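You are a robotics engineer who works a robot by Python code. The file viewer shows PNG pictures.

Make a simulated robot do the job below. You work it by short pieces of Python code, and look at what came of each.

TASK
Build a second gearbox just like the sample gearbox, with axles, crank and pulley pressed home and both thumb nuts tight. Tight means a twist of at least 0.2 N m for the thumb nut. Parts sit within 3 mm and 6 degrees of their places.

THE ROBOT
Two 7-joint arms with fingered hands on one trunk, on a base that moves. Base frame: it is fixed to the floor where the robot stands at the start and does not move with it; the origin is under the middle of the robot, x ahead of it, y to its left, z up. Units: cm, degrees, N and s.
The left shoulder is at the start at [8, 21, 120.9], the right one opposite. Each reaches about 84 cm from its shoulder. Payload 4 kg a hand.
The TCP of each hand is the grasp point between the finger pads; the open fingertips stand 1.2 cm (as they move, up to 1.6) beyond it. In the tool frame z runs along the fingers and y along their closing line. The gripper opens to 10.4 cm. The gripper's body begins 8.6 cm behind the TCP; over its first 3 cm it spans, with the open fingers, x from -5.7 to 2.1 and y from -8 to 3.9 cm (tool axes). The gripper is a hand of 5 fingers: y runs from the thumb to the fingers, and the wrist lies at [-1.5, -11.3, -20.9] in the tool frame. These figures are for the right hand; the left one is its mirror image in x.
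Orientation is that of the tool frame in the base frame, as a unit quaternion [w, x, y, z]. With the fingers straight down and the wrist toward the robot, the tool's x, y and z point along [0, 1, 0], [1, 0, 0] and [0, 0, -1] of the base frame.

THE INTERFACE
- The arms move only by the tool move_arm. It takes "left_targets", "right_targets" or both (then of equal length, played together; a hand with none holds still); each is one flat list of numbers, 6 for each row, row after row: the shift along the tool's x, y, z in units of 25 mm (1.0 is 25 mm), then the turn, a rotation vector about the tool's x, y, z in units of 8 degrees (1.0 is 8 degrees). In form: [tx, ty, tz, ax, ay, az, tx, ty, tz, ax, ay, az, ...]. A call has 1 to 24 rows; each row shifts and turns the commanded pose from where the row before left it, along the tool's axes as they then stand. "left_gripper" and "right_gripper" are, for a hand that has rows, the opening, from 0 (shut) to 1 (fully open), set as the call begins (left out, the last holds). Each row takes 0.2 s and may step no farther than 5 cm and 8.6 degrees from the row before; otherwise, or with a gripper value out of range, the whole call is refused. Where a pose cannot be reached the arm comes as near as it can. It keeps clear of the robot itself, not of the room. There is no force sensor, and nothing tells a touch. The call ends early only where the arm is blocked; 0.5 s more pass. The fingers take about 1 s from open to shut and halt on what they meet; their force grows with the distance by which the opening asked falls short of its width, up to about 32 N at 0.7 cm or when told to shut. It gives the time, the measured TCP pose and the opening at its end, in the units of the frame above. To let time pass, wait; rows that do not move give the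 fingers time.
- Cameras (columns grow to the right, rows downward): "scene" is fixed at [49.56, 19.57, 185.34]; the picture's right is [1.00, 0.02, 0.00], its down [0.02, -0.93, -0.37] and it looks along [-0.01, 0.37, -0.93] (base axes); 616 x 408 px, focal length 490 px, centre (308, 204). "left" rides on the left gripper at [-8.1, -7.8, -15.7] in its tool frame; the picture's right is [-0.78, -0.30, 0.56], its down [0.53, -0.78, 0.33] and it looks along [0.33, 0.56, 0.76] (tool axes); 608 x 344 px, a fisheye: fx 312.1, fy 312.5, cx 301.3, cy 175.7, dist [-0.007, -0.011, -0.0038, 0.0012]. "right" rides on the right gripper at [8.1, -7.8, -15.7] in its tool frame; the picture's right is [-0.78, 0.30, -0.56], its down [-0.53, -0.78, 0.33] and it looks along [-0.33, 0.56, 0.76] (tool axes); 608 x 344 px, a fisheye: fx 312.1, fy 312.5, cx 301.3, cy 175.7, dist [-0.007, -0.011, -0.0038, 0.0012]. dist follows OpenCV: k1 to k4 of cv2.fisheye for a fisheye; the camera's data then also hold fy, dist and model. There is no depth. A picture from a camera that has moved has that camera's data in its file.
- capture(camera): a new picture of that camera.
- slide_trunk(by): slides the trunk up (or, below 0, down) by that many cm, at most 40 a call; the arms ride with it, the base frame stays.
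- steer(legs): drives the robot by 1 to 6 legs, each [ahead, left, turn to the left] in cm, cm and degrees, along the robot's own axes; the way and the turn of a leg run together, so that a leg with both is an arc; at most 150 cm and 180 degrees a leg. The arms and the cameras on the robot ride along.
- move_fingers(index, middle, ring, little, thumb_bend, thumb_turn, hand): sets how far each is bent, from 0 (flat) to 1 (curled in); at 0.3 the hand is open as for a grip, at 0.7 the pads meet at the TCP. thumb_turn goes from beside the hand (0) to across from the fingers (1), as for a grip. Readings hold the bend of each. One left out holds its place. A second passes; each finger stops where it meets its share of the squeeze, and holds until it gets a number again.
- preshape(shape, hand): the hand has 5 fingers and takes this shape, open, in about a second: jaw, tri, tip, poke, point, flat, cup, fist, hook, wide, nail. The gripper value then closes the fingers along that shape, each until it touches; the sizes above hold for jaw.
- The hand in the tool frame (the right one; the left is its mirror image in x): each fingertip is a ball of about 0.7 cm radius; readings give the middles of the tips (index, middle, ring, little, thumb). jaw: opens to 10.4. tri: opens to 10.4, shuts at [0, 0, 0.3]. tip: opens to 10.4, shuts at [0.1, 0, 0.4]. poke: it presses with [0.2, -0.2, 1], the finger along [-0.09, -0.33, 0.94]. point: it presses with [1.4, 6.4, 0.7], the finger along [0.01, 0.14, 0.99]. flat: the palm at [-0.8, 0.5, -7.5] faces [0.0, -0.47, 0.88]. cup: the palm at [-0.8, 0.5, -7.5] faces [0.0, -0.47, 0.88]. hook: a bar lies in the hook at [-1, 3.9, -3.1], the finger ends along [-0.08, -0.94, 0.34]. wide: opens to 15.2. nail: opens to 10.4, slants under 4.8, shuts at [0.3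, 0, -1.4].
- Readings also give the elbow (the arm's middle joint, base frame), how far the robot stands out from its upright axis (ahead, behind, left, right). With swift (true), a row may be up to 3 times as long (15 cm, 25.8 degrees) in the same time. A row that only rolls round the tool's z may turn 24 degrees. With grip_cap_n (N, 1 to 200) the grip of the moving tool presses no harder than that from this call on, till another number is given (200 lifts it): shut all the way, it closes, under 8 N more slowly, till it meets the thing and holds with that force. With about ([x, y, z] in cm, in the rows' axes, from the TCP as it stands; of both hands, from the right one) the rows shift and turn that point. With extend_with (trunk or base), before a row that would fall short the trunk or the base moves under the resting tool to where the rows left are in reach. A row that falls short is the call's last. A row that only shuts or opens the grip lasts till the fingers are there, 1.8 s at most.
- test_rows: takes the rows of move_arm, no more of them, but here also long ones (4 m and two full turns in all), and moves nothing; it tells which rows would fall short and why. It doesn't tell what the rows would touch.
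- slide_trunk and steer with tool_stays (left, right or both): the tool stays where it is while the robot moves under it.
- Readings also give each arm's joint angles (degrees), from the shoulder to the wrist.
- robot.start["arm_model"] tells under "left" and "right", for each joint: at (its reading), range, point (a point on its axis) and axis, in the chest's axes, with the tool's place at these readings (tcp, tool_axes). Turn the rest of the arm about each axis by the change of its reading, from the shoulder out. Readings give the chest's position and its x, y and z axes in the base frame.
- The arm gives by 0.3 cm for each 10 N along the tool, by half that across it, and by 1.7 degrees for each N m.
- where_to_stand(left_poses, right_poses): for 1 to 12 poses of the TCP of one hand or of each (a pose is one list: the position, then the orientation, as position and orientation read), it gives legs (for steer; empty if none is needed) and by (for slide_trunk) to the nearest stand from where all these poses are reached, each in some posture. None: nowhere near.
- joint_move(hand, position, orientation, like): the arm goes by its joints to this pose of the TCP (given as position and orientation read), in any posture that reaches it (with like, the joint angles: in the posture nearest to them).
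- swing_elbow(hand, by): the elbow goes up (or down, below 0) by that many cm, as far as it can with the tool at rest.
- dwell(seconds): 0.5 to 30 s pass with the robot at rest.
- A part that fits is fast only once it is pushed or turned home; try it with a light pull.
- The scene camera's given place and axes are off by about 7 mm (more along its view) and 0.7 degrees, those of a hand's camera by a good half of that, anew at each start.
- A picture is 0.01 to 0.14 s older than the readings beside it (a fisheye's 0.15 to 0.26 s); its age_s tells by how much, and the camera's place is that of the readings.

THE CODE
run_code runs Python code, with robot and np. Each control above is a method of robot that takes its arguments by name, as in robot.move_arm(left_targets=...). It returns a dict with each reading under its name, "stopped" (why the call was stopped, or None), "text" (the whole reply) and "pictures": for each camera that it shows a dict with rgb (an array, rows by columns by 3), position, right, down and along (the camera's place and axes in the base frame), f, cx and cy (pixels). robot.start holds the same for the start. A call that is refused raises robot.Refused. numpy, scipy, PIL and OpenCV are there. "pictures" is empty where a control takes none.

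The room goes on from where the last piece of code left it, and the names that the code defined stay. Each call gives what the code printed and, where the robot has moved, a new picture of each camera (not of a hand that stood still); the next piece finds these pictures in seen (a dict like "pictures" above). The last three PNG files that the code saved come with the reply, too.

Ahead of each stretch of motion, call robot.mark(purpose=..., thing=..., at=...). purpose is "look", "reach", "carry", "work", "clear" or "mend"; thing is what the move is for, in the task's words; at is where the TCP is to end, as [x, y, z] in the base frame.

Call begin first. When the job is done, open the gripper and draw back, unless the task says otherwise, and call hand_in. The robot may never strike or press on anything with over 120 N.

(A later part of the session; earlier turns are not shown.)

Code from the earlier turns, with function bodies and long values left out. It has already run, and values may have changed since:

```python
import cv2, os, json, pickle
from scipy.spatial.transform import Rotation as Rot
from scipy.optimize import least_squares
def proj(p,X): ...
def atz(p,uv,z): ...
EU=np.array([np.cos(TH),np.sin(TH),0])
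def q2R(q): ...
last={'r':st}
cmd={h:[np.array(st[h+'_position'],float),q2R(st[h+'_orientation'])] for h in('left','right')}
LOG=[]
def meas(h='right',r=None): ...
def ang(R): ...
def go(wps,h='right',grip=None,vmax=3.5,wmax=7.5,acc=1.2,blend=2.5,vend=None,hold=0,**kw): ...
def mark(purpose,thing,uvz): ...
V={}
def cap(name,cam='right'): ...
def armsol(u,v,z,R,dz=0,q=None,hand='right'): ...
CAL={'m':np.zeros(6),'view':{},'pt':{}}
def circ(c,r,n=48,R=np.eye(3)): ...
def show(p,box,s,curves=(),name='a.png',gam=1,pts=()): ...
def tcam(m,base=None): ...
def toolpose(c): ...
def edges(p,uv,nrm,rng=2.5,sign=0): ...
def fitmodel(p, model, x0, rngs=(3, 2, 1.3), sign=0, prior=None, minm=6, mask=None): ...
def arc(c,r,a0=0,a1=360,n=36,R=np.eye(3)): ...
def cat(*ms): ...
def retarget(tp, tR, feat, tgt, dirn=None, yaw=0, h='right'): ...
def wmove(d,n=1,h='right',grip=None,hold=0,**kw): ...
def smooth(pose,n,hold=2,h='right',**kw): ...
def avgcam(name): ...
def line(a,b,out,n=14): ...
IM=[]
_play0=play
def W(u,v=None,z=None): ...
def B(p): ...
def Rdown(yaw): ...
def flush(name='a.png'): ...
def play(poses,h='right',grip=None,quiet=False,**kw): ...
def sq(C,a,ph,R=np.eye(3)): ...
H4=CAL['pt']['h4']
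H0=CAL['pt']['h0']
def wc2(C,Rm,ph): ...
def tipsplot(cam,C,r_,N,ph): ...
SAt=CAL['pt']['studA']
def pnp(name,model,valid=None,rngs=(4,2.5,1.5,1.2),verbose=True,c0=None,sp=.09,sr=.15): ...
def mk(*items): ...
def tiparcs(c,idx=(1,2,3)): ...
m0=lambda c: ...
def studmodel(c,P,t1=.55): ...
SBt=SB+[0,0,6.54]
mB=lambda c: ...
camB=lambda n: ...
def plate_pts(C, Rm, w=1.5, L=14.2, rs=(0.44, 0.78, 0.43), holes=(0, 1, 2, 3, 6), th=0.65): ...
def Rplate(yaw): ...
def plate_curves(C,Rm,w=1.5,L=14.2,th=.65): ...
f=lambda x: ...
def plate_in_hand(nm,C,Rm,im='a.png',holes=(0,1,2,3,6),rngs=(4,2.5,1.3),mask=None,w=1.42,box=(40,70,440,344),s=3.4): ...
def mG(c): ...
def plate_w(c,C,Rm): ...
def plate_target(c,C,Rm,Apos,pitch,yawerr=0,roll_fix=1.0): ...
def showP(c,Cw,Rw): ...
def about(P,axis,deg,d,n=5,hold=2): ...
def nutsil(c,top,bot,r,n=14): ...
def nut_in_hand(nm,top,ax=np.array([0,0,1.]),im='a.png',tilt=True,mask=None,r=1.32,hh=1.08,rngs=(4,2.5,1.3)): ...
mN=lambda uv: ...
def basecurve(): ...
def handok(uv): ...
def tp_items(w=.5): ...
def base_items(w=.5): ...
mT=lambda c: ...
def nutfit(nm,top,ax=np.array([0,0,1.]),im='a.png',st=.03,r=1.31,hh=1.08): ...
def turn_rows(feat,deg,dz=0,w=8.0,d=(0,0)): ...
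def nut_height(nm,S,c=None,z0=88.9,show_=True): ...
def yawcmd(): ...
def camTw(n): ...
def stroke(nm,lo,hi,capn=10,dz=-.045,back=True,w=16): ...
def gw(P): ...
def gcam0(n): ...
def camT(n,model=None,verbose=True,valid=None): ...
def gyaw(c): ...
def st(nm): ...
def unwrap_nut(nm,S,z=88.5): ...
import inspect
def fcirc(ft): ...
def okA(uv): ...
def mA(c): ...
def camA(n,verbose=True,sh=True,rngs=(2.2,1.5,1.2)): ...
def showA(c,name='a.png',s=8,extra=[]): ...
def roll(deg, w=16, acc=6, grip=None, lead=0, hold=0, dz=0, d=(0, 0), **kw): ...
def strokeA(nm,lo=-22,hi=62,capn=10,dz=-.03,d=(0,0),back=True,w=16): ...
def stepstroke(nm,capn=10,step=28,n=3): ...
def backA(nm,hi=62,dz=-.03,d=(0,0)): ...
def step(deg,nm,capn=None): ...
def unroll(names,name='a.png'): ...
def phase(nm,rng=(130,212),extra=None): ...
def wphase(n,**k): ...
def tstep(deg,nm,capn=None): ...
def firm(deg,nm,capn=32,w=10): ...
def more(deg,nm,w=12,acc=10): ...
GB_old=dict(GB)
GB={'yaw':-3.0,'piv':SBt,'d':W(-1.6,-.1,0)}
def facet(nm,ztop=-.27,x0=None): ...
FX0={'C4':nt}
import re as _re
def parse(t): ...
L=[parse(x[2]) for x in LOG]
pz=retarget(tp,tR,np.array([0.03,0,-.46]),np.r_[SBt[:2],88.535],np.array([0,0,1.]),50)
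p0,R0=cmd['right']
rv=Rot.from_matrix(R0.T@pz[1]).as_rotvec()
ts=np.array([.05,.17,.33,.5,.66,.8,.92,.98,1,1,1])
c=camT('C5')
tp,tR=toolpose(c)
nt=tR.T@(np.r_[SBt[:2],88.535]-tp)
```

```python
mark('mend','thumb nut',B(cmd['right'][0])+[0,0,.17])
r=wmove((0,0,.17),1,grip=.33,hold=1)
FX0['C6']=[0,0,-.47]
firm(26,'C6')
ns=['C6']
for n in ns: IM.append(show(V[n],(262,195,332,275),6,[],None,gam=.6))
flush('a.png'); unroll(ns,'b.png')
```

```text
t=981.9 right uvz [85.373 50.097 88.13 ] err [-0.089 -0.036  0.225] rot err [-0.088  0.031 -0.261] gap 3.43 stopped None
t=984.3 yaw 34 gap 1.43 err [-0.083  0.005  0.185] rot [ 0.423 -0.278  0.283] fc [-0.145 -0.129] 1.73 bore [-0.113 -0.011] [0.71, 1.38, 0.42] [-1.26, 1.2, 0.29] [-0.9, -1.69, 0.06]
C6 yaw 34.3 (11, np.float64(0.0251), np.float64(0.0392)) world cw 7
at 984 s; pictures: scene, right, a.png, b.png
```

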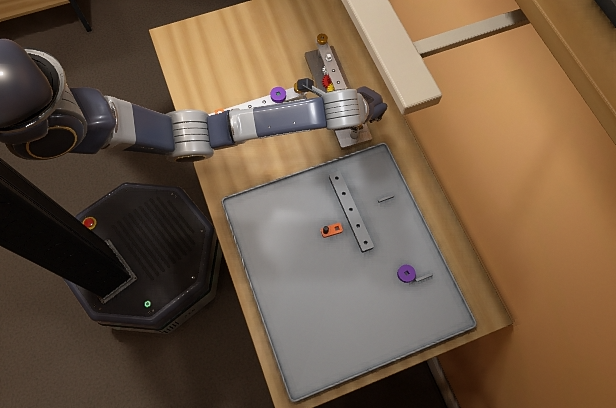

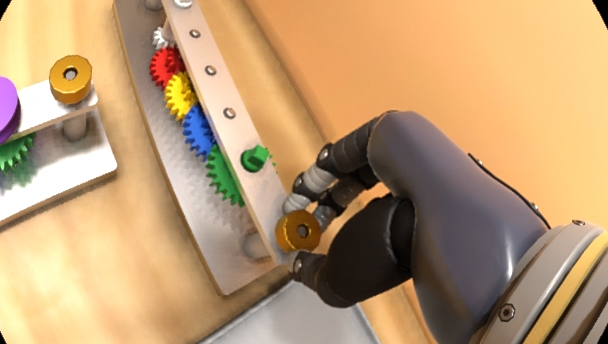

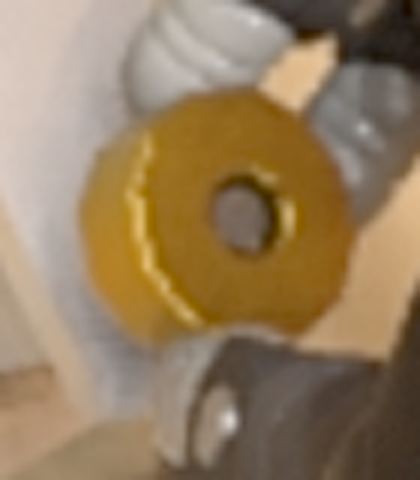

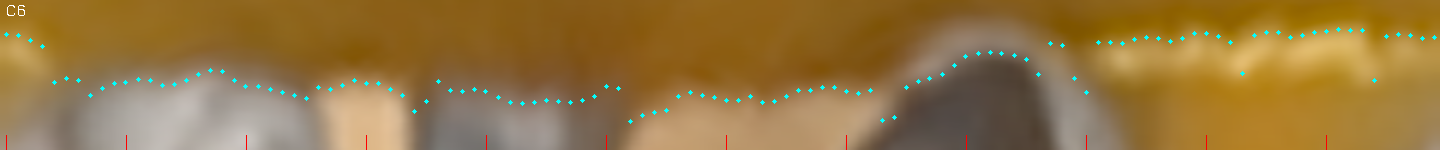

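```python
print(last['r']['right_bend'],last['r']['right_fingertips'],last['r']['right_joint angles'])
for i in range(len(LOG)-40,len(LOG)):
    t=LOG[i][2]; m=_re.search(r'right_bend: (.*)',t); o=parse(t)
    print(i,o['time_s'],m.group(1),o['right_fingertips'][4],o['right_joint angles'])
```

```text
[0.65, 0.68, 1.0, 1.0, 0.62, 1.0] [[0.71, 1.38, 0.42], [-1.26, 1.2, 0.29], [-2.5, -0.46, -6.47], [-3.59, -0.61, -7.02], [-0.9, -1.69, 0.06]] [8.1, 39.6, 29.7, 63.3, 10.1, -74.5, -51.4]
505 920.1 [0.56, 0.57, 0.95, 0.96, 0.56, 1.0] [ 0.05 -2.45  0.39] [ -5.4  58.6  21.2  28.7  12.1 -62.6 -55.8]
506 922.8 [0.63, 0.63, 1.0, 1.0, 0.62, 1.0] [ 0.04 -1.77  0.26] [-20.5  58.   16.3  29.4 -45.6 -66.1  61.8]
507 924.3 [0.57, 0.57, 0.97, 0.97, 0.57, 1.0] [-0.03 -2.5   0.25] [-20.4  58.   16.3  29.4 -45.5 -66.2  61.5]
508 926.5 [0.57, 0.57, 0.95, 0.96, 0.57, 1.0] [-0.03 -2.5   0.25] [ -5.5  58.5  21.   29.3  12.  -62.8 -55.6]
509 928.4 [0.64, 0.62, 1.0, 1.0, 0.62, 1.0] [ 0.   -1.78  0.37] [-12.7  50.3  20.1  44.   -3.9 -57.2 -18.6]
510 929.7 [0.64, 0.63, 1.0, 1.0, 0.62, 1.0] [ 0.05 -1.83  0.23] [-19.2  50.5  21.1  43.8 -28.6 -57.5  21.8]
511 931.0 [0.64, 0.62, 1.0, 1.0, 0.62, 1.0] [-0.04 -1.76  0.29] [-20.8  58.5  18.   28.8 -47.5 -65.9  62. ]
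512 932.5 [0.56, 0.57, 0.97, 0.97, 0.57, 1.0] [-0.03 -2.46  0.24] [-20.8  58.4  18.   28.9 -47.4 -66.   61.8]
513 934.7 [0.56, 0.57, 0.95, 0.96, 0.57, 1.0] [-0.03 -2.46  0.24] [ -5.4  58.5  21.   29.   12.3 -62.5 -55.9]
514 936.6 [0.65, 0.63, 1.0, 1.0, 0.62, 1.0] [-0.04 -1.83  0.34] [-13.5  50.6  22.4  43.8  -4.8 -56.9 -19.8]
515 937.7 [0.65, 0.62, 1.0, 1.0, 0.62, 1.0] [-0.04 -1.83  0.34] [-16.9  49.4  21.8  45.9 -16.6 -56.1   0.9]
516 938.7 [0.65, 0.62, 1.0, 1.0, 0.62, 1.0] [-0.04 -1.83  0.34] [-19.4  50.4  20.9  43.9 -29.  -57.4  22.1]
517 939.5 [0.65, 0.63, 1.0, 1.0, 0.62, 1.0] [-0.04 -1.83  0.34] [-20.7  53.1  19.8  38.8 -39.2 -60.7  42.1]
518 940.5 [0.65, 0.63, 1.0, 1.0, 0.62, 1.0] [-0.12 -1.79  0.33] [-20.9  58.   18.1  29.7 -47.1 -65.7  61.4]
519 942.0 [0.57, 0.57, 0.97, 0.97, 0.56, 1.0] [ 0.05 -2.58  0.33] [-20.9  58.1  18.1  29.6 -47.  -66.   61.2]
520 944.2 [0.57, 0.57, 0.95, 0.96, 0.56, 1.0] [ 0.05 -2.58  0.33] [ -5.4  58.3  20.6  29.3  12.3 -62.5 -55.3]
521 946.5 [0.64, 0.63, 1.0, 1.0, 0.62, 1.0] [-0.14 -1.77  0.38] [-11.9  51.7  22.8  42.1  -0.3 -58.3 -29.3]
522 947.8 [0.64, 0.62, 1.0, 1.0, 0.62, 1.0] [ 0.16 -1.75  0.3 ] [-17.   49.4  22.   46.  -16.8 -56.    1. ]
523 949.0 [0.65, 0.61, 1.0, 1.0, 0.63, 1.0] [ 0.   -1.68  0.33] [-20.4  51.3  20.6  42.4 -34.3 -58.8  31.6]
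524 950.1 [0.64, 0.62, 1.0, 1.0, 0.62, 1.0] [-0.23 -1.72  0.23] [-21.1  57.8  18.4  30.2 -47.2 -65.8  61. ]
525 951.6 [0.57, 0.56, 0.96, 0.98, 0.56, 1.0] [-0.02 -2.5   0.25] [-21.   58.1  18.3  29.7 -47.3 -66.   61.3]
526 953.7 [0.57, 0.56, 0.95, 0.96, 0.56, 1.0] [-0.02 -2.5   0.25] [ -5.8  58.9  23.4  28.6  10.3 -62.6 -56.5]
527 955.6 [0.65, 0.64, 1.0, 1.0, 0.62, 1.0] [ 0.03 -1.82  0.21] [ -8.8  54.9  23.3  35.9   6.4 -60.4 -44.2]
528 956.7 [0.66, 0.63, 1.0, 1.0, 0.62, 1.0] [-0.25 -1.69  0.27] [-11.6  51.9  22.9  41.3   0.8 -58.4 -31.3]
529 957.8 [0.67, 0.62, 1.0, 1.0, 0.62, 1.0] [-0.25 -1.69  0.27] [-14.3  49.9  22.6  44.6  -6.2 -56.4 -17.6]
530 959.3 [0.57, 0.57, 0.96, 0.98, 0.55, 1.0] [ 0.03 -2.57  0.22] [-14.2  50.   22.6  44.6  -6.7 -56.4 -17.2]
531 960.5 [0.57, 0.57, 0.95, 0.96, 0.55, 1.0] [ 0.03 -2.57  0.22] [ -8.5  54.7  22.1  36.1   6.7 -60.3 -43.7]
532 962.6 [0.66, 0.64, 1.0, 1.0, 0.62, 1.0] [-0.32 -1.6   0.28] [-15.6  49.3  21.2  45.6 -12.9 -55.7  -4.7]
533 963.6 [0.67, 0.64, 1.0, 1.0, 0.62, 1.0] [-0.53 -1.52  0.25] [-18.2  49.4  20.6  45.2 -23.7 -56.3  14.2]
534 964.5 [0.65, 0.65, 1.0, 1.0, 0.62, 1.0] [-0.14 -1.67  0.24] [-20.   51.2  19.8  42.  -33.9 -58.8  32.7]
535 966.0 [0.54, 0.54, 0.96, 0.97, 0.54, 1.0] [-0.06 -2.88  0.24] [-20.1  51.4  19.6  41.8 -34.6 -59.4  33.9]
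536 969.6 [0.54, 0.54, 0.95, 0.96, 0.55, 1.0] [-0.06 -2.88  0.24] [ 15.8  49.1  25.4  50.5  16.5 -84.  -71.4]
537 970.9 [0.56, 0.57, 0.95, 0.96, 0.55, 1.0] [-0.01 -2.63  0.33] [ 16.2  48.2  25.5  48.4  17.  -81.5 -73. ]
538 973.4 [0.67, 0.64, 1.0, 1.0, 0.62, 1.0] [-0.4  -1.53  0.2 ] [  8.4  41.   29.9  61.3   9.7 -73.7 -51.7]
539 975.0 [0.66, 0.63, 1.0, 1.0, 0.62, 1.0] [-0.31 -1.66  0.22] [  4.6  38.7  30.6  65.6   3.4 -69.5 -37.6]
540 976.0 [0.72, 0.73, 1.0, 1.0, 0.76, 0.94] [ 1.62  0.8  -0.84] [  0.7  37.   31.2  68.6  -4.3 -65.7 -22.6]
541 978.7 [0.52, 0.52, 0.95, 0.96, 0.51, 1.0] [ 0.03 -3.21  0.29] [  0.6  36.7  31.3  68.8  -4.6 -65.8 -22.3]
542 981.0 [0.52, 0.52, 0.95, 0.96, 0.51, 1.0] [ 0.03 -3.21  0.29] [ 16.7  48.1  24.6  48.   17.6 -83.9 -76.3]
543 981.9 [0.57, 0.57, 0.95, 0.96, 0.57, 1.0] [ 0.01 -2.52  0.28] [ 16.7  48.2  24.6  48.1  17.6 -84.1 -76.2]
544 984.3 [0.65, 0.68, 1.0, 1.0, 0.62, 1.0] [-0.9  -1.69  0.06] [  8.1  39.6  29.7  63.3  10.1 -74.5 -51.4]
at 984 s; pictures: none, as the robot has not moved
```

```python
def state(nm):
    r=last['r']; ft=r['right_fingertips']; fc,fr=fcirc(ft); e=B(meas()[0]-cmd['right'][0]); re=B(ang(meas()[1]@cmd['right'][1].T)); cap(nm)
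    c=camT(nm,verbose=False); tp,tR=toolpose(c); nt=tR.T@(np.r_[SBt[:2],88.535]-tp); FX0[nm]=nt
    print('t=%.1f yaw %.0f gap %.2f'%(r['time_s'],yawcmd(),r['right_finger_gap']),'err',e,'rot',re,'fc',fc,'%.2f'%fr,ft[0],ft[1],ft[4],r['right_bend'],r['right_joint angles'])
    print('   cam: tcp-S',B(tp-SBt),'yaw %.2f'%(gyaw(c)+GB['yaw']-yawcmd()),'nut',nt); wphase(nm,rng=(135,205)); return c
c=camT('C6',verbose=False); tp,tR=toolpose(c); print('C6 cam: tcp-S',B(tp-SBt),'yaw %.2f'%(gyaw(c)+GB['yaw']-yawcmd()))
mark('work','thumb nut',B(cmd['right'][0]))
r=robot.move_fingers(thumb_turn=.95,hand='right'); last['r']=r; LOG.append(('right',None,r['text']))
state('C7')
for n in ['C6','C7']: IM.append(show(V[n],(255,190,335,285),7,[],None,gam=.6))
flush('a.png'); unroll(['C6','C7'],'b.png')
```

```text
C6 cam: tcp-S [ 0.054  0.069 -0.283] yaw 0.44
t=985.4 yaw 34 gap 0.08 err [ 0.365 -0.036  0.165] rot [ 0.422 -0.278 -0.079] fc [ 2.296 -6.749] 7.91 [0.67, 0.99, 0.15] [-0.91, 0.48, 0.11] [1.62, 1.13, -0.97] [0.7, 0.72, 1.0, 1.0, 0.72, 0.94] [8.0, 39.7, 29.6, 63.3, 9.9, -74.1, -51.0]
   cam: tcp-S [ 0.572  0.368 -0.287] yaw 0.44 nut [ 0.055 -0.676 -0.487]
C7 yaw 33.9 (12, np.float64(0.1076), np.float64(0.1194)) world cw 8
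at 985 s; pictures: scene, right, a.png, b.png
```

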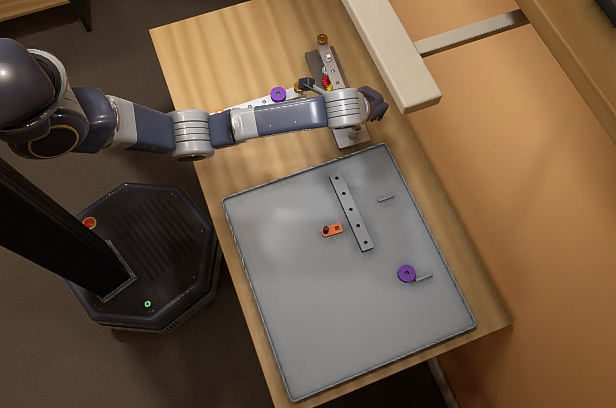

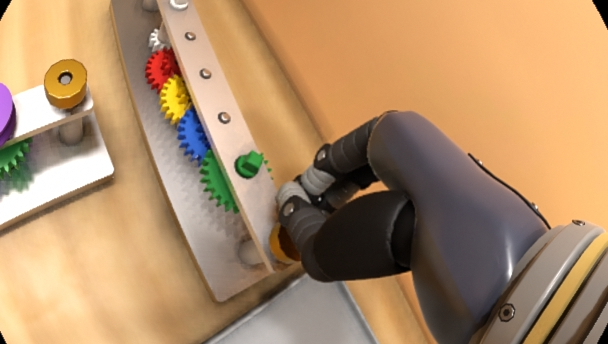

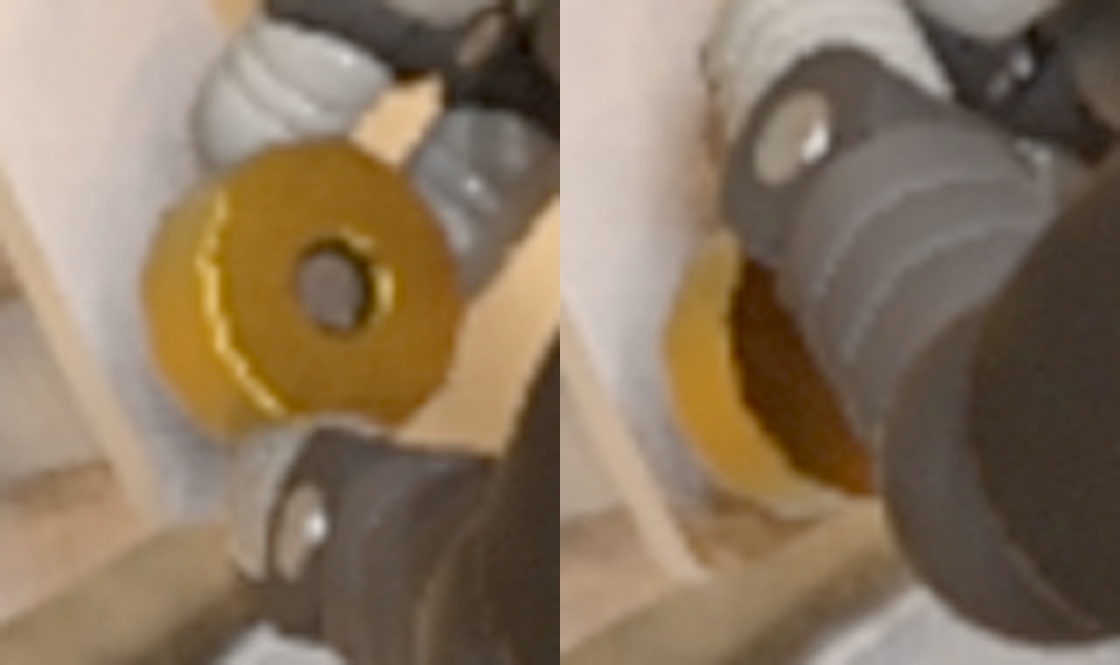

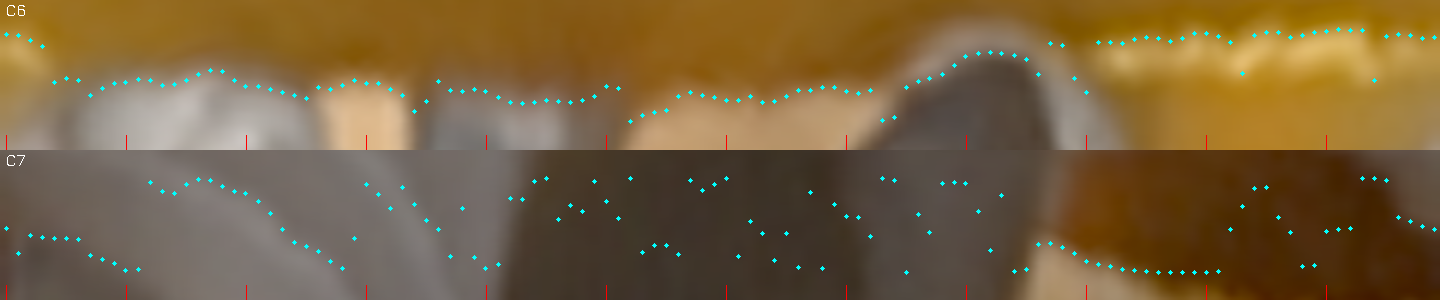

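```python
mark('clear','thumb nut',B(cmd['right'][0]))
r=wmove((0,0,0),1,grip=.45,grip_cap_n=8); print(r['right_shape'],r['right_fingertips'],r['right_bend'])
def updGB(nm):
    for it in range(2):
        c=camT(nm); t_,R_=toolpose(c); ta,Ra=toolpose(avgcam(nm))
        yw=np.degrees(np.arctan2(B(Ra[:,1])[1],B(Ra[:,1])[0]))-gyaw(c)
        GB['yaw']=yw+.15; GB['d']=np.zeros(3); d=ta-gw(t_); GB['d']=np.r_[d[:2],0]
    print(GB['yaw'],B(GB['d']),d[2],B(gw(SBt)),B(gw(SAt))); return c
cap('C8'); GB['d']=GB['d']+W(-.2,-.1,0); GB['yaw']-=.4
c=updGB('C8'); tp,tR=toolpose(c); nt=tR.T@(np.r_[SBt[:2],88.535]-tp); FX0['C8']=nt; print(nt); wphase('C8',rng=(60,225)); unroll(['C5','C8'],'b.png')
show(c,(0,0,400,344),3,[circ(np.r_[SBt[:2],88.535],1.31),circ(np.r_[H4[:2],87.05],.72),circ(np.r_[H0[:2],87.05],.72)],'a.png',pts=CAL['e']);
```

```text
t=987.5 right uvz [85.466 50.113 88.14 ] err [ 0.004 -0.02   0.235] rot err [ 0.154 -0.062 -0.189] gap 4.82 stopped None
tri [[0.87, 2.92, 0.47], [-0.88, 3.12, 0.36], [-2.54, -0.7, -5.48], [-3.56, -0.82, -6.18], [-0.07, -3.42, 0.3]] [0.52, 0.52, 0.95, 0.96, 0.51, 1.0]
pnp C8 [-0.035 -0.764 -0.039  0.237  1.007 -1.552] med 0.36 n 119
pnp C8 [ 0.139 -0.08   0.054  0.535  0.204 -1.174] med 0.21 n 130
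-5.347459269291006 [-2.616 -0.753  0.   ] -0.16813428979752132 [84.334 49.307 88.337] [86.518 74.243 88.336]
[-0.022 -1.359 -0.276]
C8 yaw 33.8 (11, np.float64(0.0269), np.float64(0.031)) world cw 7
at 988 s; pictures: scene, right, b.png, a.png
```

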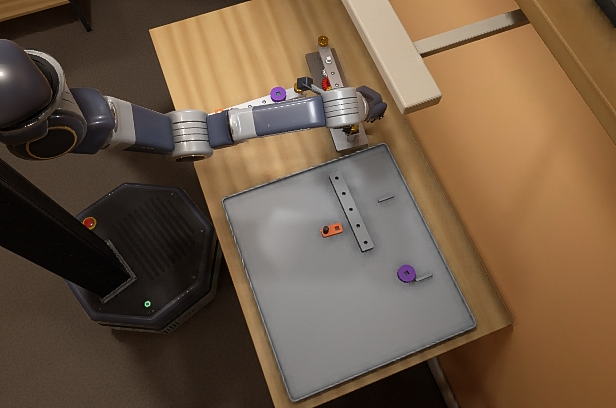

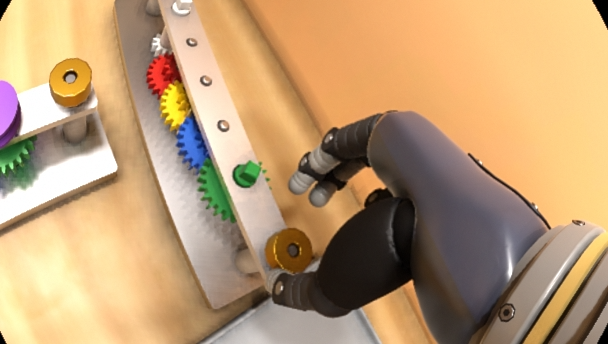

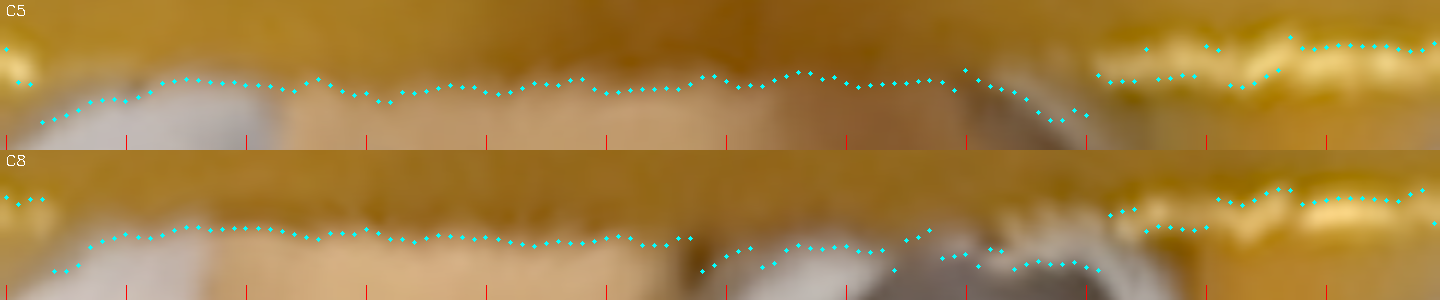

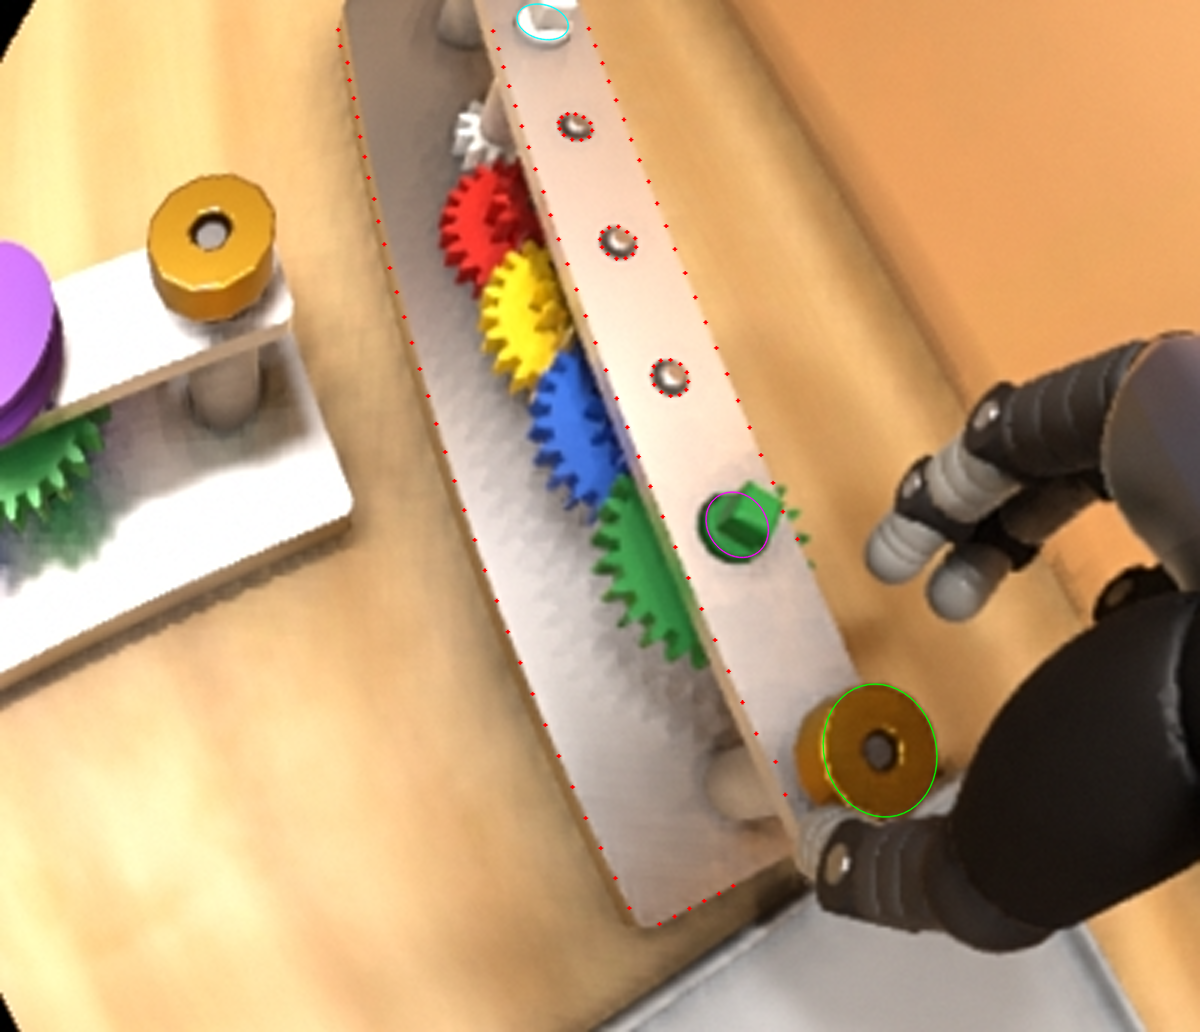

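```python
P=CAL['pt']['pul']; 
for n in ('N2','N2c'):
    c=avgcam(n); u,v=proj(c,P)[0]
    IM.append(show(c,(u-35,max(v-45,0),u+55,v+40),8,[circ(P,1.8),circ(P-[0,0,1.25],1.8)],None,gam=.8))
flush('a.png')
c=CAL['C']['C8']; u,v=proj(c,np.r_[H4[:2],87.6])[0]; IM.append(show(c,(u-25,v-25,u+25,v+25),12,[],None,gam=.7))
c=CAL['C']['C4']; u,v=proj(c,np.r_[H4[:2],87.6])[0]; IM.append(show(c,(u-25,v-25,u+25,v+25),12,[],None,gam=.7))
IM.append(show(V['C0'],(20,10,100,90),7,[],None,gam=.8))
flush('b.png')
for yw in (-20,0,20,30,40,50,60,70):
    q,e,pts=armsol(82.95,14.55,81.7,Rdown(yw)); print(yw,q.round(0),'%.3f'%e)
```

```text
-20 [ 42.  48.  36.  39.  -6. -49. -34.] 0.001
0 [ 50.  53.  33.  27.   6. -54. -60.] 0.002
20 [ 60.  65.  31.   4.  10. -55. -82.] 0.406
30 [ 60.  65.  31.   4.  11. -59. -91.] 1.606
40 [ 60.  65.  30.   4.  11. -63. -99.] 2.813
50 [  60.   66.   30.    4.   10.  -67. -106.] 4.000
60 [  59.   66.   29.    4.    9.  -70. -114.] 5.142
70 [  59.   67.   27.    4.    8.  -73. -121.] 6.217
at 988 s; pictures: a.png, b.png
```

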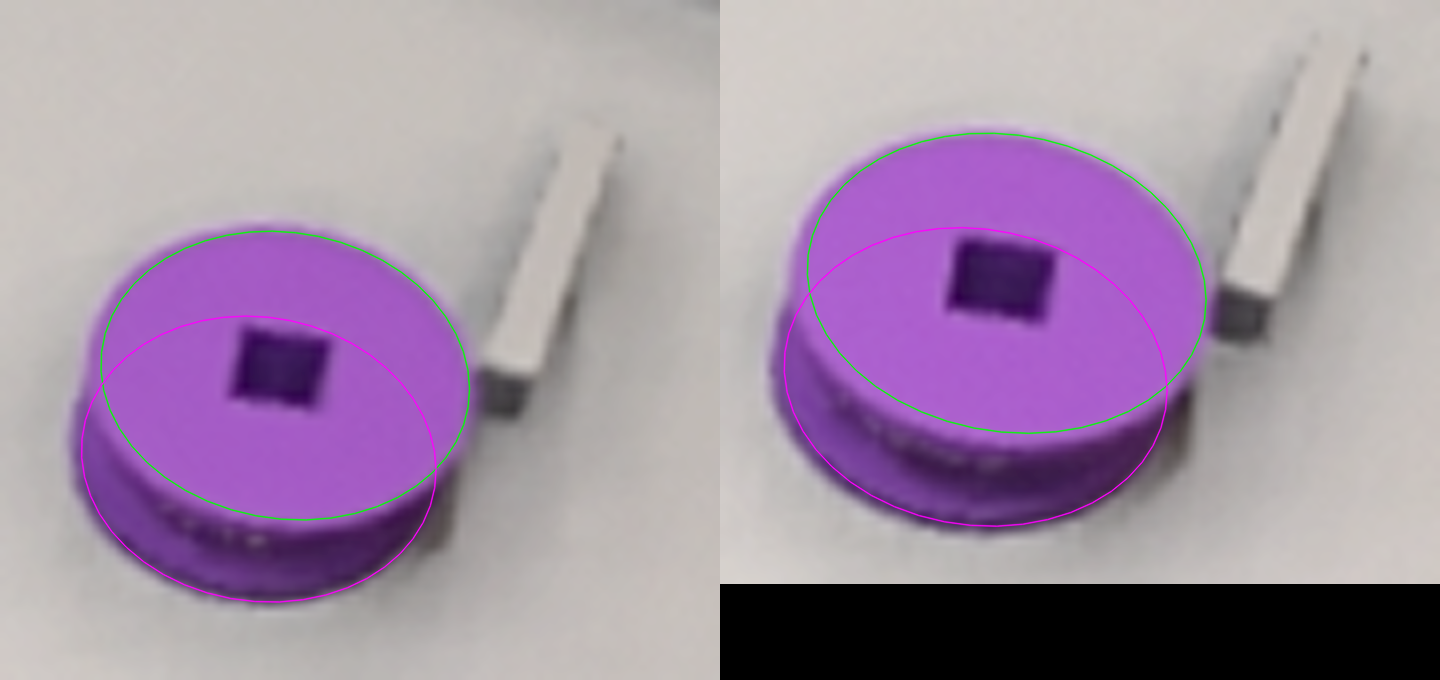

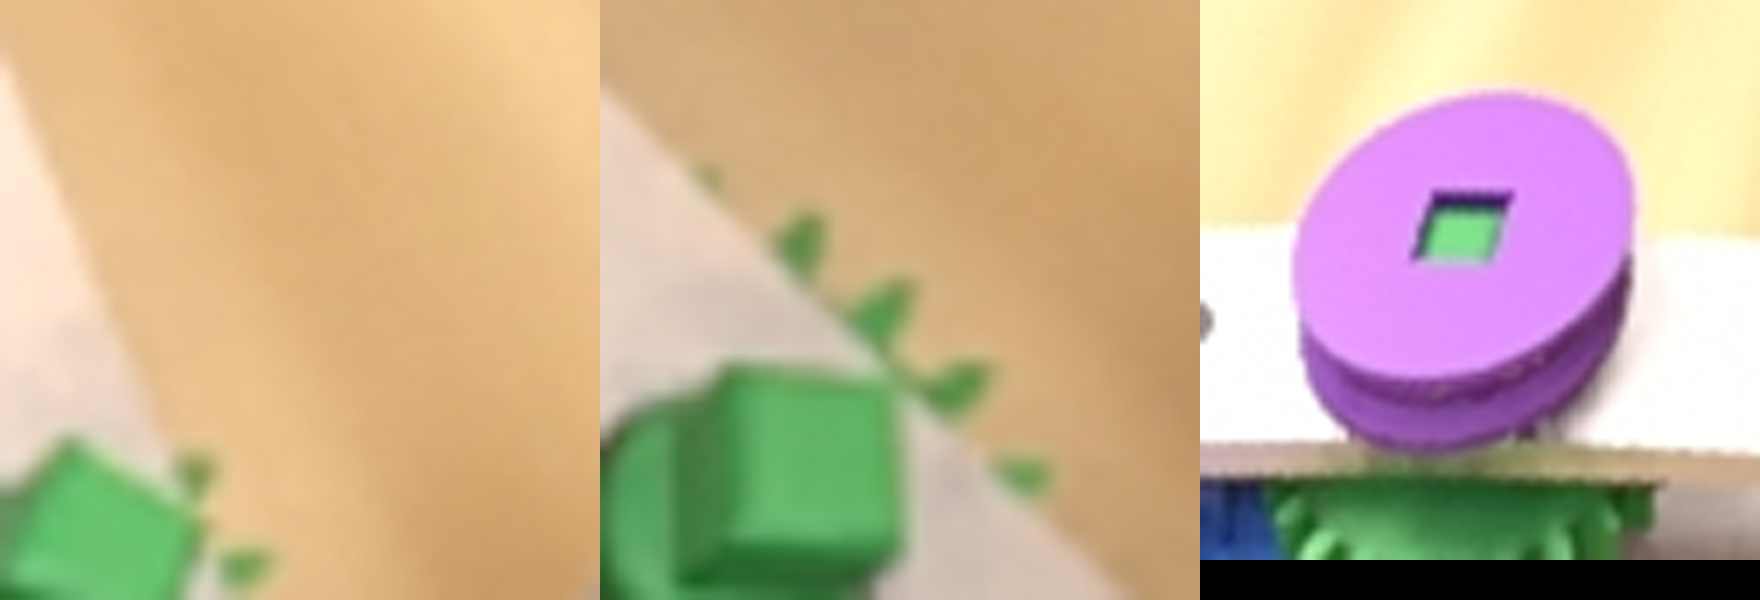

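```python
def sqe(C,a,ph,n=5,R=np.eye(3),m=.3):
    K=sq(C,a,ph,R); out=[]
    for i in range(4):
        mid=(K[i]+K[i+1])/2; o=(mid-C)/np.linalg.norm(mid-C); h=(K[i+1]-K[i])*m; out.append(line(mid-h,mid+h,o,n))
    return cat(*out)
bang=np.degrees(np.arctan2(EU[1],EU[0])); print('bench angle',bang)
def fitsq(c,C,a,sign=1,phs=range(0,90,10),free_a=True,rngs=(2.5,1.8,1.2),R=np.eye(3)):
    best=None
    for ph in phs:
        x,e,res=fitmodel(c,lambda x:sqe(np.r_[x[:2],C[2]],x[3],x[2],R=R),[C[0],C[1],ph,a],sign=sign,rngs=rngs,prior=lambda x:np.r_[(x[3]-a)/(.05 if free_a else .002)])
        A,Bo=sqe(np.r_[x[:2],C[2]],x[3],x[2],R=R); uv=proj(c,A); n=proj(c,Bo)-uv; n/=np.linalg.norm(n,axis=1)[:,None]; _,m=edges(c,uv,n,.4,sign)
        if best is None or m.mean()>best[0]: best=(m.mean(),x,e,res)
    return best[1],best[2],best[3]
for n in ('N2','N2b','N2c'):
    c=avgcam(n)
    x,e,res=fitmodel(c,lambda x:arc(np.r_[x[:2],P[2]],x[2],-60,120,24),[P[0],P[1],1.88],sign=1,rngs=(3,2,1.3))
    xs,es,rs=fitsq(c,np.r_[x[:2],P[2]],.92); print(n,B(np.r_[x[:2],P[2]]),x[2],'sq',B(np.r_[xs[:2],P[2]]),(xs[2]-bang+45)%90-45,xs[3],rs)
    C=np.r_[xs[:2],P[2]]; u,v=proj(c,P)[0]
    IM.append(show(c,(u-35,max(v-45,0),u+55,v+40),6,[circ(C,1.9),circ(C-[0,0,1.25],1.9),sq(C,xs[3],xs[2])],None,gam=.8,pts=np.vstack([e,es])))
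flush('a.png')
c=avgcam('N2'); u,v=proj(c,P)[0]; x0,y0=int(u-35),int(max(v-45,0))
for px in [(487,365),(535,372),(575,120),(617,130)]:
    print('key',B(atz(c,(x0+px[0]/8,y0+px[1]/8),81.1)))
for n,g in (('C8',dict(GB)),):
    c=camT(n,verbose=False)
    xs,es,rs=fitsq(c,np.r_[H4[:2],88.1],.9,sign=0); print(n,'green',B(np.r_[xs[:2],88.1]-H4),(xs[2]-bang+45)%90-45,xs[3],rs)
    C=np.r_[xs[:2],88.1]; u,v=proj(c,C)[0]; IM.append(show(c,(u-30,v-25,u+25,v+25),12,[sq(C,xs[3],xs[2]),sq(C-[0,0,1.05],xs[3],xs[2])],None,gam=.7,pts=es))
flush('b.png')
```

```text
bench angle 22.0
N2 [82.938 14.591 81.751] 1.8740595609871136 sq [82.934 14.607 81.751] 10.092929550291608 0.8861588806648171 0.0862323405417248
N2b [83.183 14.611 81.751] 1.8994080898341767 sq [83.183 14.624 81.751] 10.168225301360202 0.9166995135132512 0.0434635327176443
N2c [82.89  14.59  81.751] 1.8643209797230733 sq [82.882 14.595 81.751] 11.122788176756274 0.9052690859590938 0.07543863827228897
key [84.391 12.651 81.1  ]
key [84.513 12.161 81.1  ]
key [88.368 12.709 81.1  ]
key [88.451 12.223 81.1  ]
C8 green [-0.028 -0.048  6.303] 36.34084958050596 0.9251501440424736 0.24786889353617692
at 988 s; pictures: a.png, b.png
```

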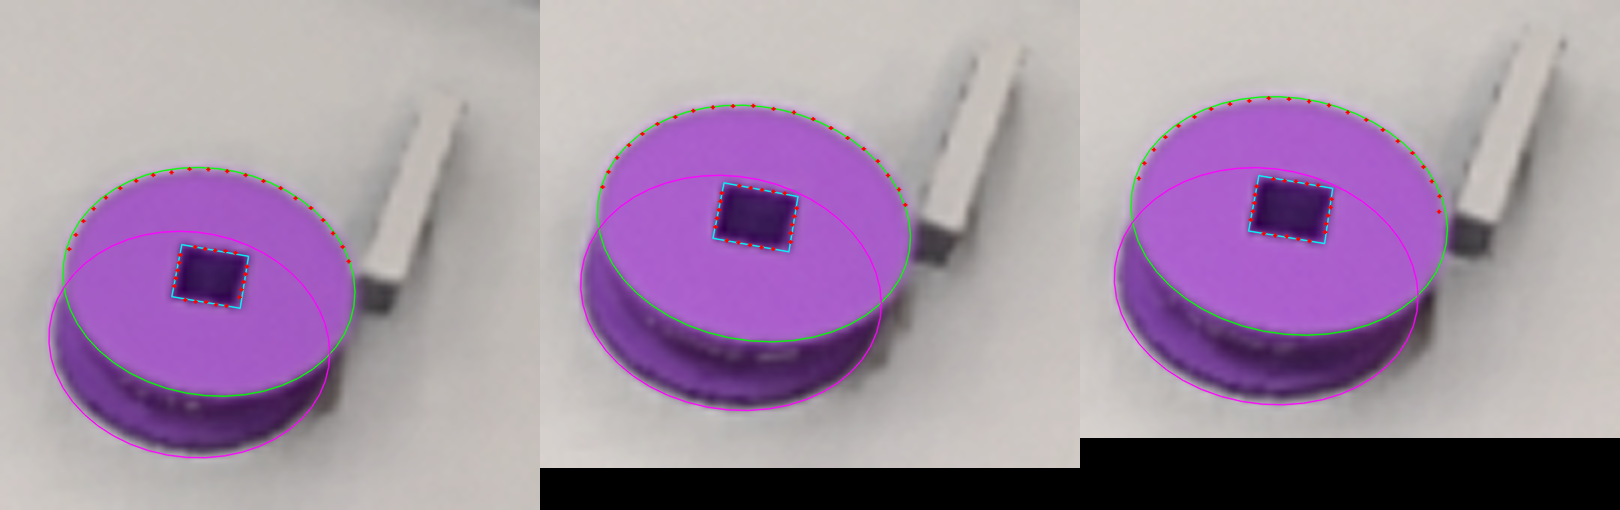

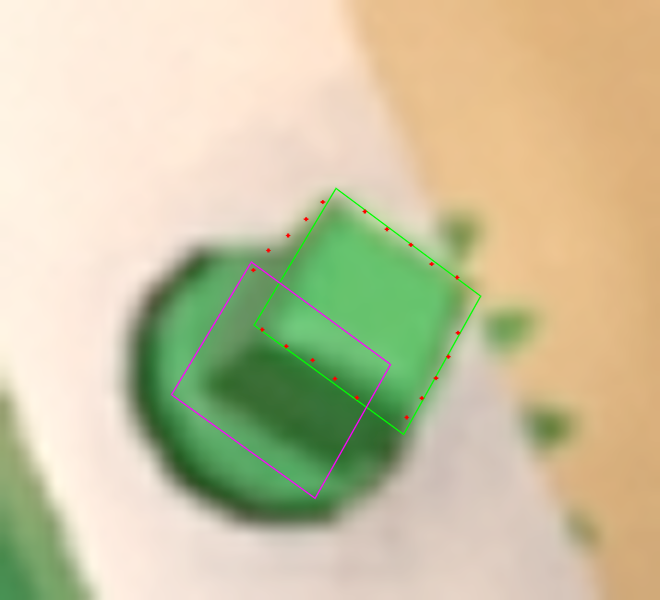

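```python
GB3=dict(GB); GB2={'yaw':-3.13,'piv':SBt,'d':W(-1.525,-.035,0)}
GC={}
for n,g in (('G1',GB_old),('C0',GB_old),('C1',GB_old),('C4',GB2),('C5',GB2),('C8',GB3)):
    GB=g; GC[n]=camT(n,verbose=False)
GB=GB3
for n in ('A1','A2a','A3','A5','A9b'):
    GB=GB_old; GC[n]=camA(n,verbose=False,rngs=(3,2,1.5,1.2))
GB=GB3
def prism(c,x,vis=None):
    cx,cy,ph,a,z1,z0=x; T=sq(np.array([cx,cy,z1]),a,ph); Bt=sq(np.array([cx,cy,z0]),a,ph); C=np.array([cx,cy,z1]); out=[]
    if vis is None:
        vis=[((c['position']-(T[i]+T[i+1])/2)@((T[i]+T[i+1])/2-C))>0 for i in range(4)]
    for i in range(4):
        mid=(T[i]+T[i+1])/2; o=(mid-C)/np.linalg.norm(mid-C); h=(T[i+1]-T[i])*.3; out.append(line(mid-h,mid+h,o,4))
        if vis[i]: m2=mid+[0,0,z0-z1]; out.append(line(m2-h,m2+h,o,3))
        if vis[i] or vis[i-1]:
            t=np.cross([0,0,1.],c['position']-T[i]); t/=np.linalg.norm(t); out.append(line(T[i]+(Bt[i]-T[i])*.3,T[i]+(Bt[i]-T[i])*.75,t,3))
    return cat(*out),vis
def fitprism(cams,x0,rngs=(2,1.5,1.1)):
    x=np.array(x0,float)
    for rg in rngs:
        D=[]
        for c in cams:
            (a,b),vis=prism(c,x); uv=proj(c,a); n=proj(c,b)-uv; n/=np.linalg.norm(n,axis=1)[:,None]; e,m=edges(c,uv,n,rg,0); D.append((c,vis,e,n,m>7))
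        f=lambda x:np.concatenate([((proj(c,prism(c,x,vis)[0][0])-e)*n).sum(1)[ok] for c,vis,e,n,ok in D]+[(x-x0)[[3,4,5]]/.1])
        s=least_squares(f,x,loss='cauchy',f_scale=.4); x=s.x
    return x,np.median(np.abs(s.fun))
def showprism(c,x,s=9):
    C=np.r_[x[:2],x[4]]; u,v=proj(c,C)[0]; return show(c,(u-22,v-16,u+14,v+20),s,[sq(C,x[3],x[2]),sq(np.r_[x[:2],x[5]],x[3],x[2])],None,gam=.8)
ns=['G1','C0','C1','C4','C5','C8']
xg,res=fitprism([GC[n] for n in ns],[H4[0],H4[1],38+22,.82,88.1,87.1]); print('green',B(np.r_[xg[:2],0]-np.r_[H4[:2],0]),xg[2]-22,xg[3:],res)
for n in ns: print(n,fitprism([GC[n]],xg)[0][2]-22); IM.append(showprism(GC[n],xg,7))
flush('a.png')
ns=['G1','C0','C4','A1','A2a','A3']
xw,res=fitprism([GC[n] for n in ns],[H0[0],H0[1],20,.82,88.1,87.1]); print('white',B(np.r_[xw[:2],0]-np.r_[H0[:2],0]),xw[2]-22,xw[3:],res)
for n in ns: print(n,fitprism([GC[n]],xw)[0][2]-22); IM.append(showprism(GC[n],xw,7))
flush('b.png')
```

```text
green [ 0.059 -0.039  0.   ] 41.74839089101225 [ 0.892 88.097 87.204] 0.18925493535272522
G1 40.73503341347691
C0 43.02919232232014
C1 41.85295220965066
C4 40.00651737881841
C5 41.89088439121697
C8 40.85655661768194
white [-0.064 -0.054  0.   ] -4.812777281153366 [ 0.885 88.194 87.258] 0.36479988342738423
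G1 1.269253377573449
C0 -7.4646421513189924
C4 -2.738942862447839
A1 -6.928977674059388
A2a -3.9528656615465714
A3 -5.349573198528997
at 988 s; pictures: a.png, b.png
```

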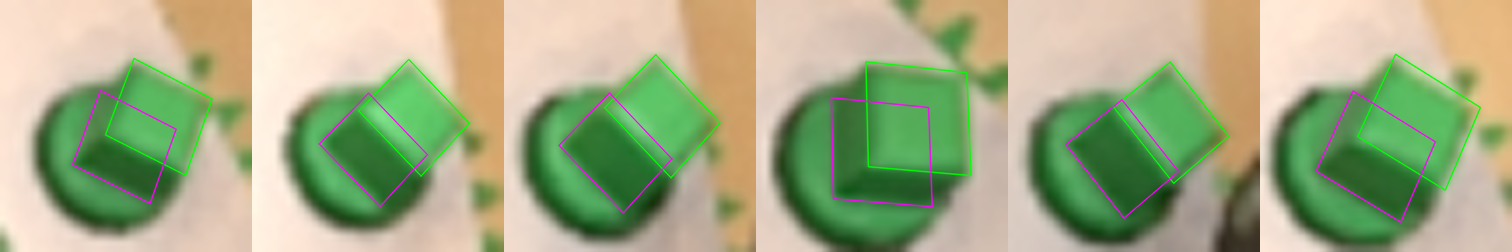

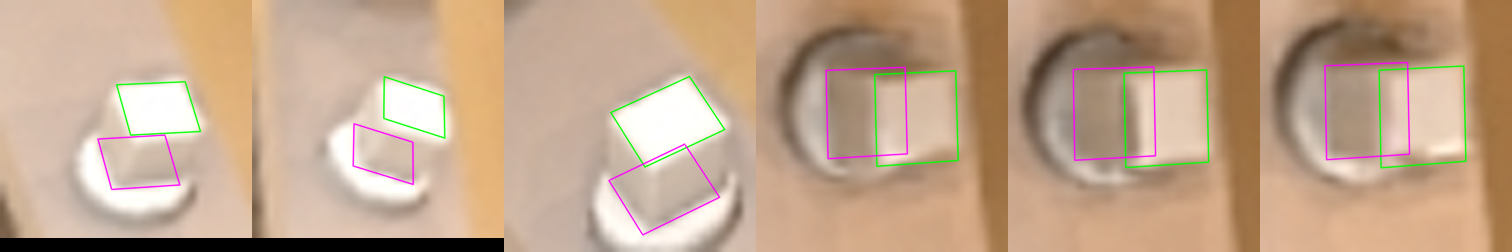

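```python
p,R=cmd['right']; a_=B(p+R@np.array([0,-.6,0])); print(a_)
PU=W(82.93,14.6,81.75); fP=np.array([0,-.03,.38])
mark('clear','thumb nut',a_+[0,0,2.5])
e=B(np.r_[PU[:2],81.32]-Rdown(5)@fP)+[0,.05,2.0]; print(e)
r=go([(a_[0],a_[1],a_[2]+.7),(a_[0],a_[1],a_[2]+2.6)],vmax=1.2,acc=.5,blend=.5,vend=1.2,grip=.5,quiet=True)
mark('reach','pulley',e)
r=go([(84,44,91.5,29),(83,19,88.5,7),(e[0],e[1],e[2]+2,5),(*e,5)],blend=2.5,vend=.3,hold=2)
cap('U0'); c=avgcam('U0')
x,e,res=fitmodel(c,lambda x:arc(np.r_[x[:2],PU[2]],x[2],-100,120,24),[PU[0],PU[1],1.88],sign=1,rngs=(7,3,2,1.3),prior=lambda x:np.r_[(x[2]-1.87)/.01])
xs,es,rs=fitsq(c,np.r_[x[:2],PU[2]],.9); print(B(np.r_[x[:2],PU[2]]),x[2],'sq',B(np.r_[xs[:2],PU[2]]),(xs[2]-bang+45)%90-45,xs[3],rs)
C=np.r_[xs[:2],PU[2]]; u,v=proj(c,C)[0]
show(c,(u-60,v-70,u+60,v+60),7,[circ(C,1.87),circ(C-[0,0,1.25],1.87),sq(C,xs[3],xs[2])],'a.png',gam=.8,pts=np.vstack([es]));print(r['right_fingertips'])
```

```text
[84.964 49.797 87.908]
[82.96  14.653 83.7  ]
t=993.4 right uvz [82.841 14.439 83.83 ] err [-0.119 -0.214  0.13 ] rot err [0.   0.   0.07] gap 5.16 stopped None
[82.908 14.635 81.75 ] 1.8700396338827527 sq [82.904 14.596 81.75 ] 10.65140617835683 0.9225317595207693 0.08707939355311814
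[[0.88, 3.29, 0.45], [-0.9, 3.35, 0.37], [-2.54, -0.7, -5.48], [-3.56, -0.82, -6.18], [0.04, -3.33, 0.35]]
at 993 s; pictures: scene, right, a.png
```

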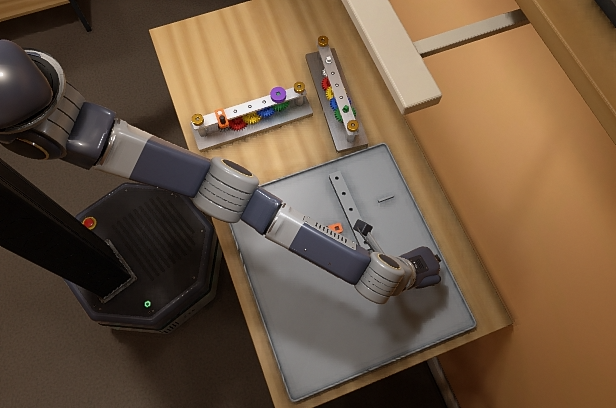

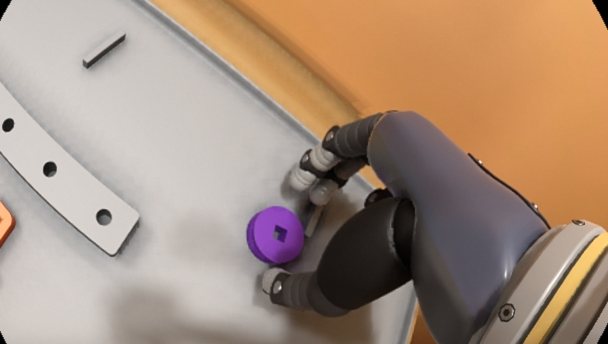

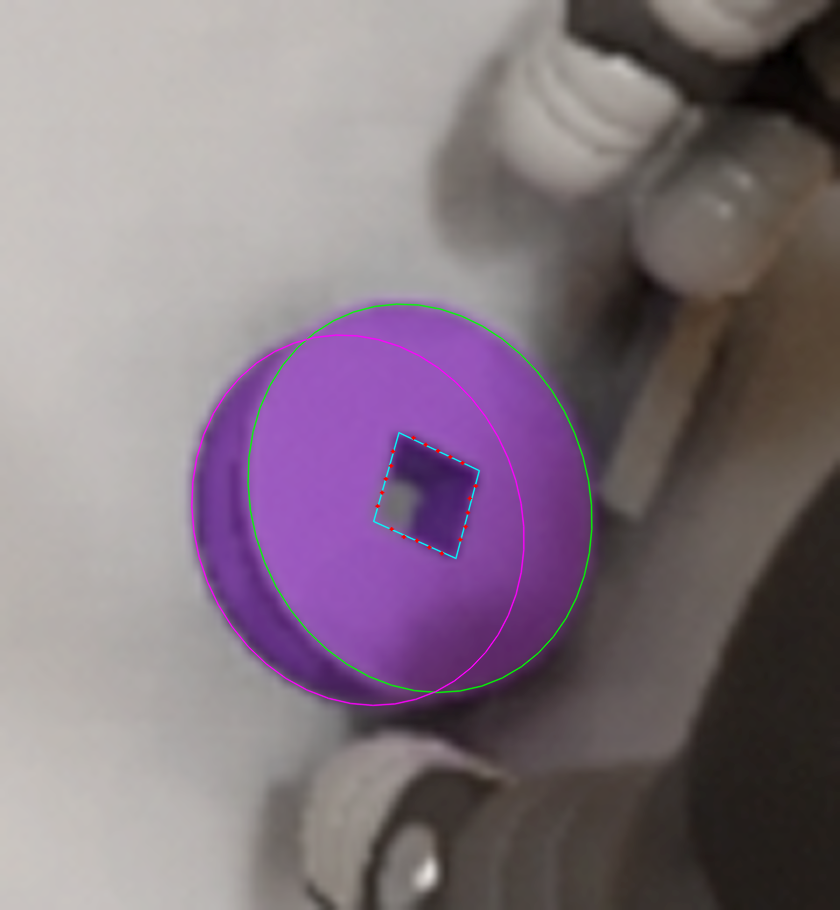

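```python
PU=C.copy(); tp,tR=toolpose(c)
pz=retarget(tp,tR,fP,np.r_[PU[:2],81.32],np.array([0,0,1.]),0); mark('reach','pulley',B(pz[0]))
r=smooth(pz,5,hold=1); cap('U1')
c=avgcam('U1'); tp,tR=toolpose(c); t0=tR.T@(PU-tp); print('expected',t0)
if np.linalg.norm(t0[:2])<.35:
    r=wmove((0,0,0),1,grip=0,grip_cap_n=8); print(r['right_fingertips'],fcirc(r['right_fingertips']))
    cap('U2')
    for n in ('U1','U2'):
        q=tcam(CAL['m'],V[n]); IM.append(show(q,(245,185,345,285),7,[circ(t0,1.87),circ(t0+[0,0,1.25],1.87)],None,gam=.8))
    flush()
```

```text
t=994.8 right uvz [82.964 14.691 81.79 ] err [-0.134 -0.128  0.189] rot err [-0.016 -0.012  0.07 ] gap 5.16 stopped None
expected [-0.084 -0.101  0.003]
t=996.1 right uvz [82.97  14.732 81.79 ] err [-0.128 -0.087  0.189] rot err [-0.016 -0.012  0.07 ] gap 3.1 stopped None
[[0.83, 2.06, 0.42], [-0.86, 2.27, 0.39], [-2.48, -0.73, -5.69], [-3.6, -0.81, -6.31], [0.0, -2.48, 0.32]] (array([-0.294, -0.08 ]), np.float64(2.4175657273084132))
at 996 s; pictures: scene, right, a.png
```

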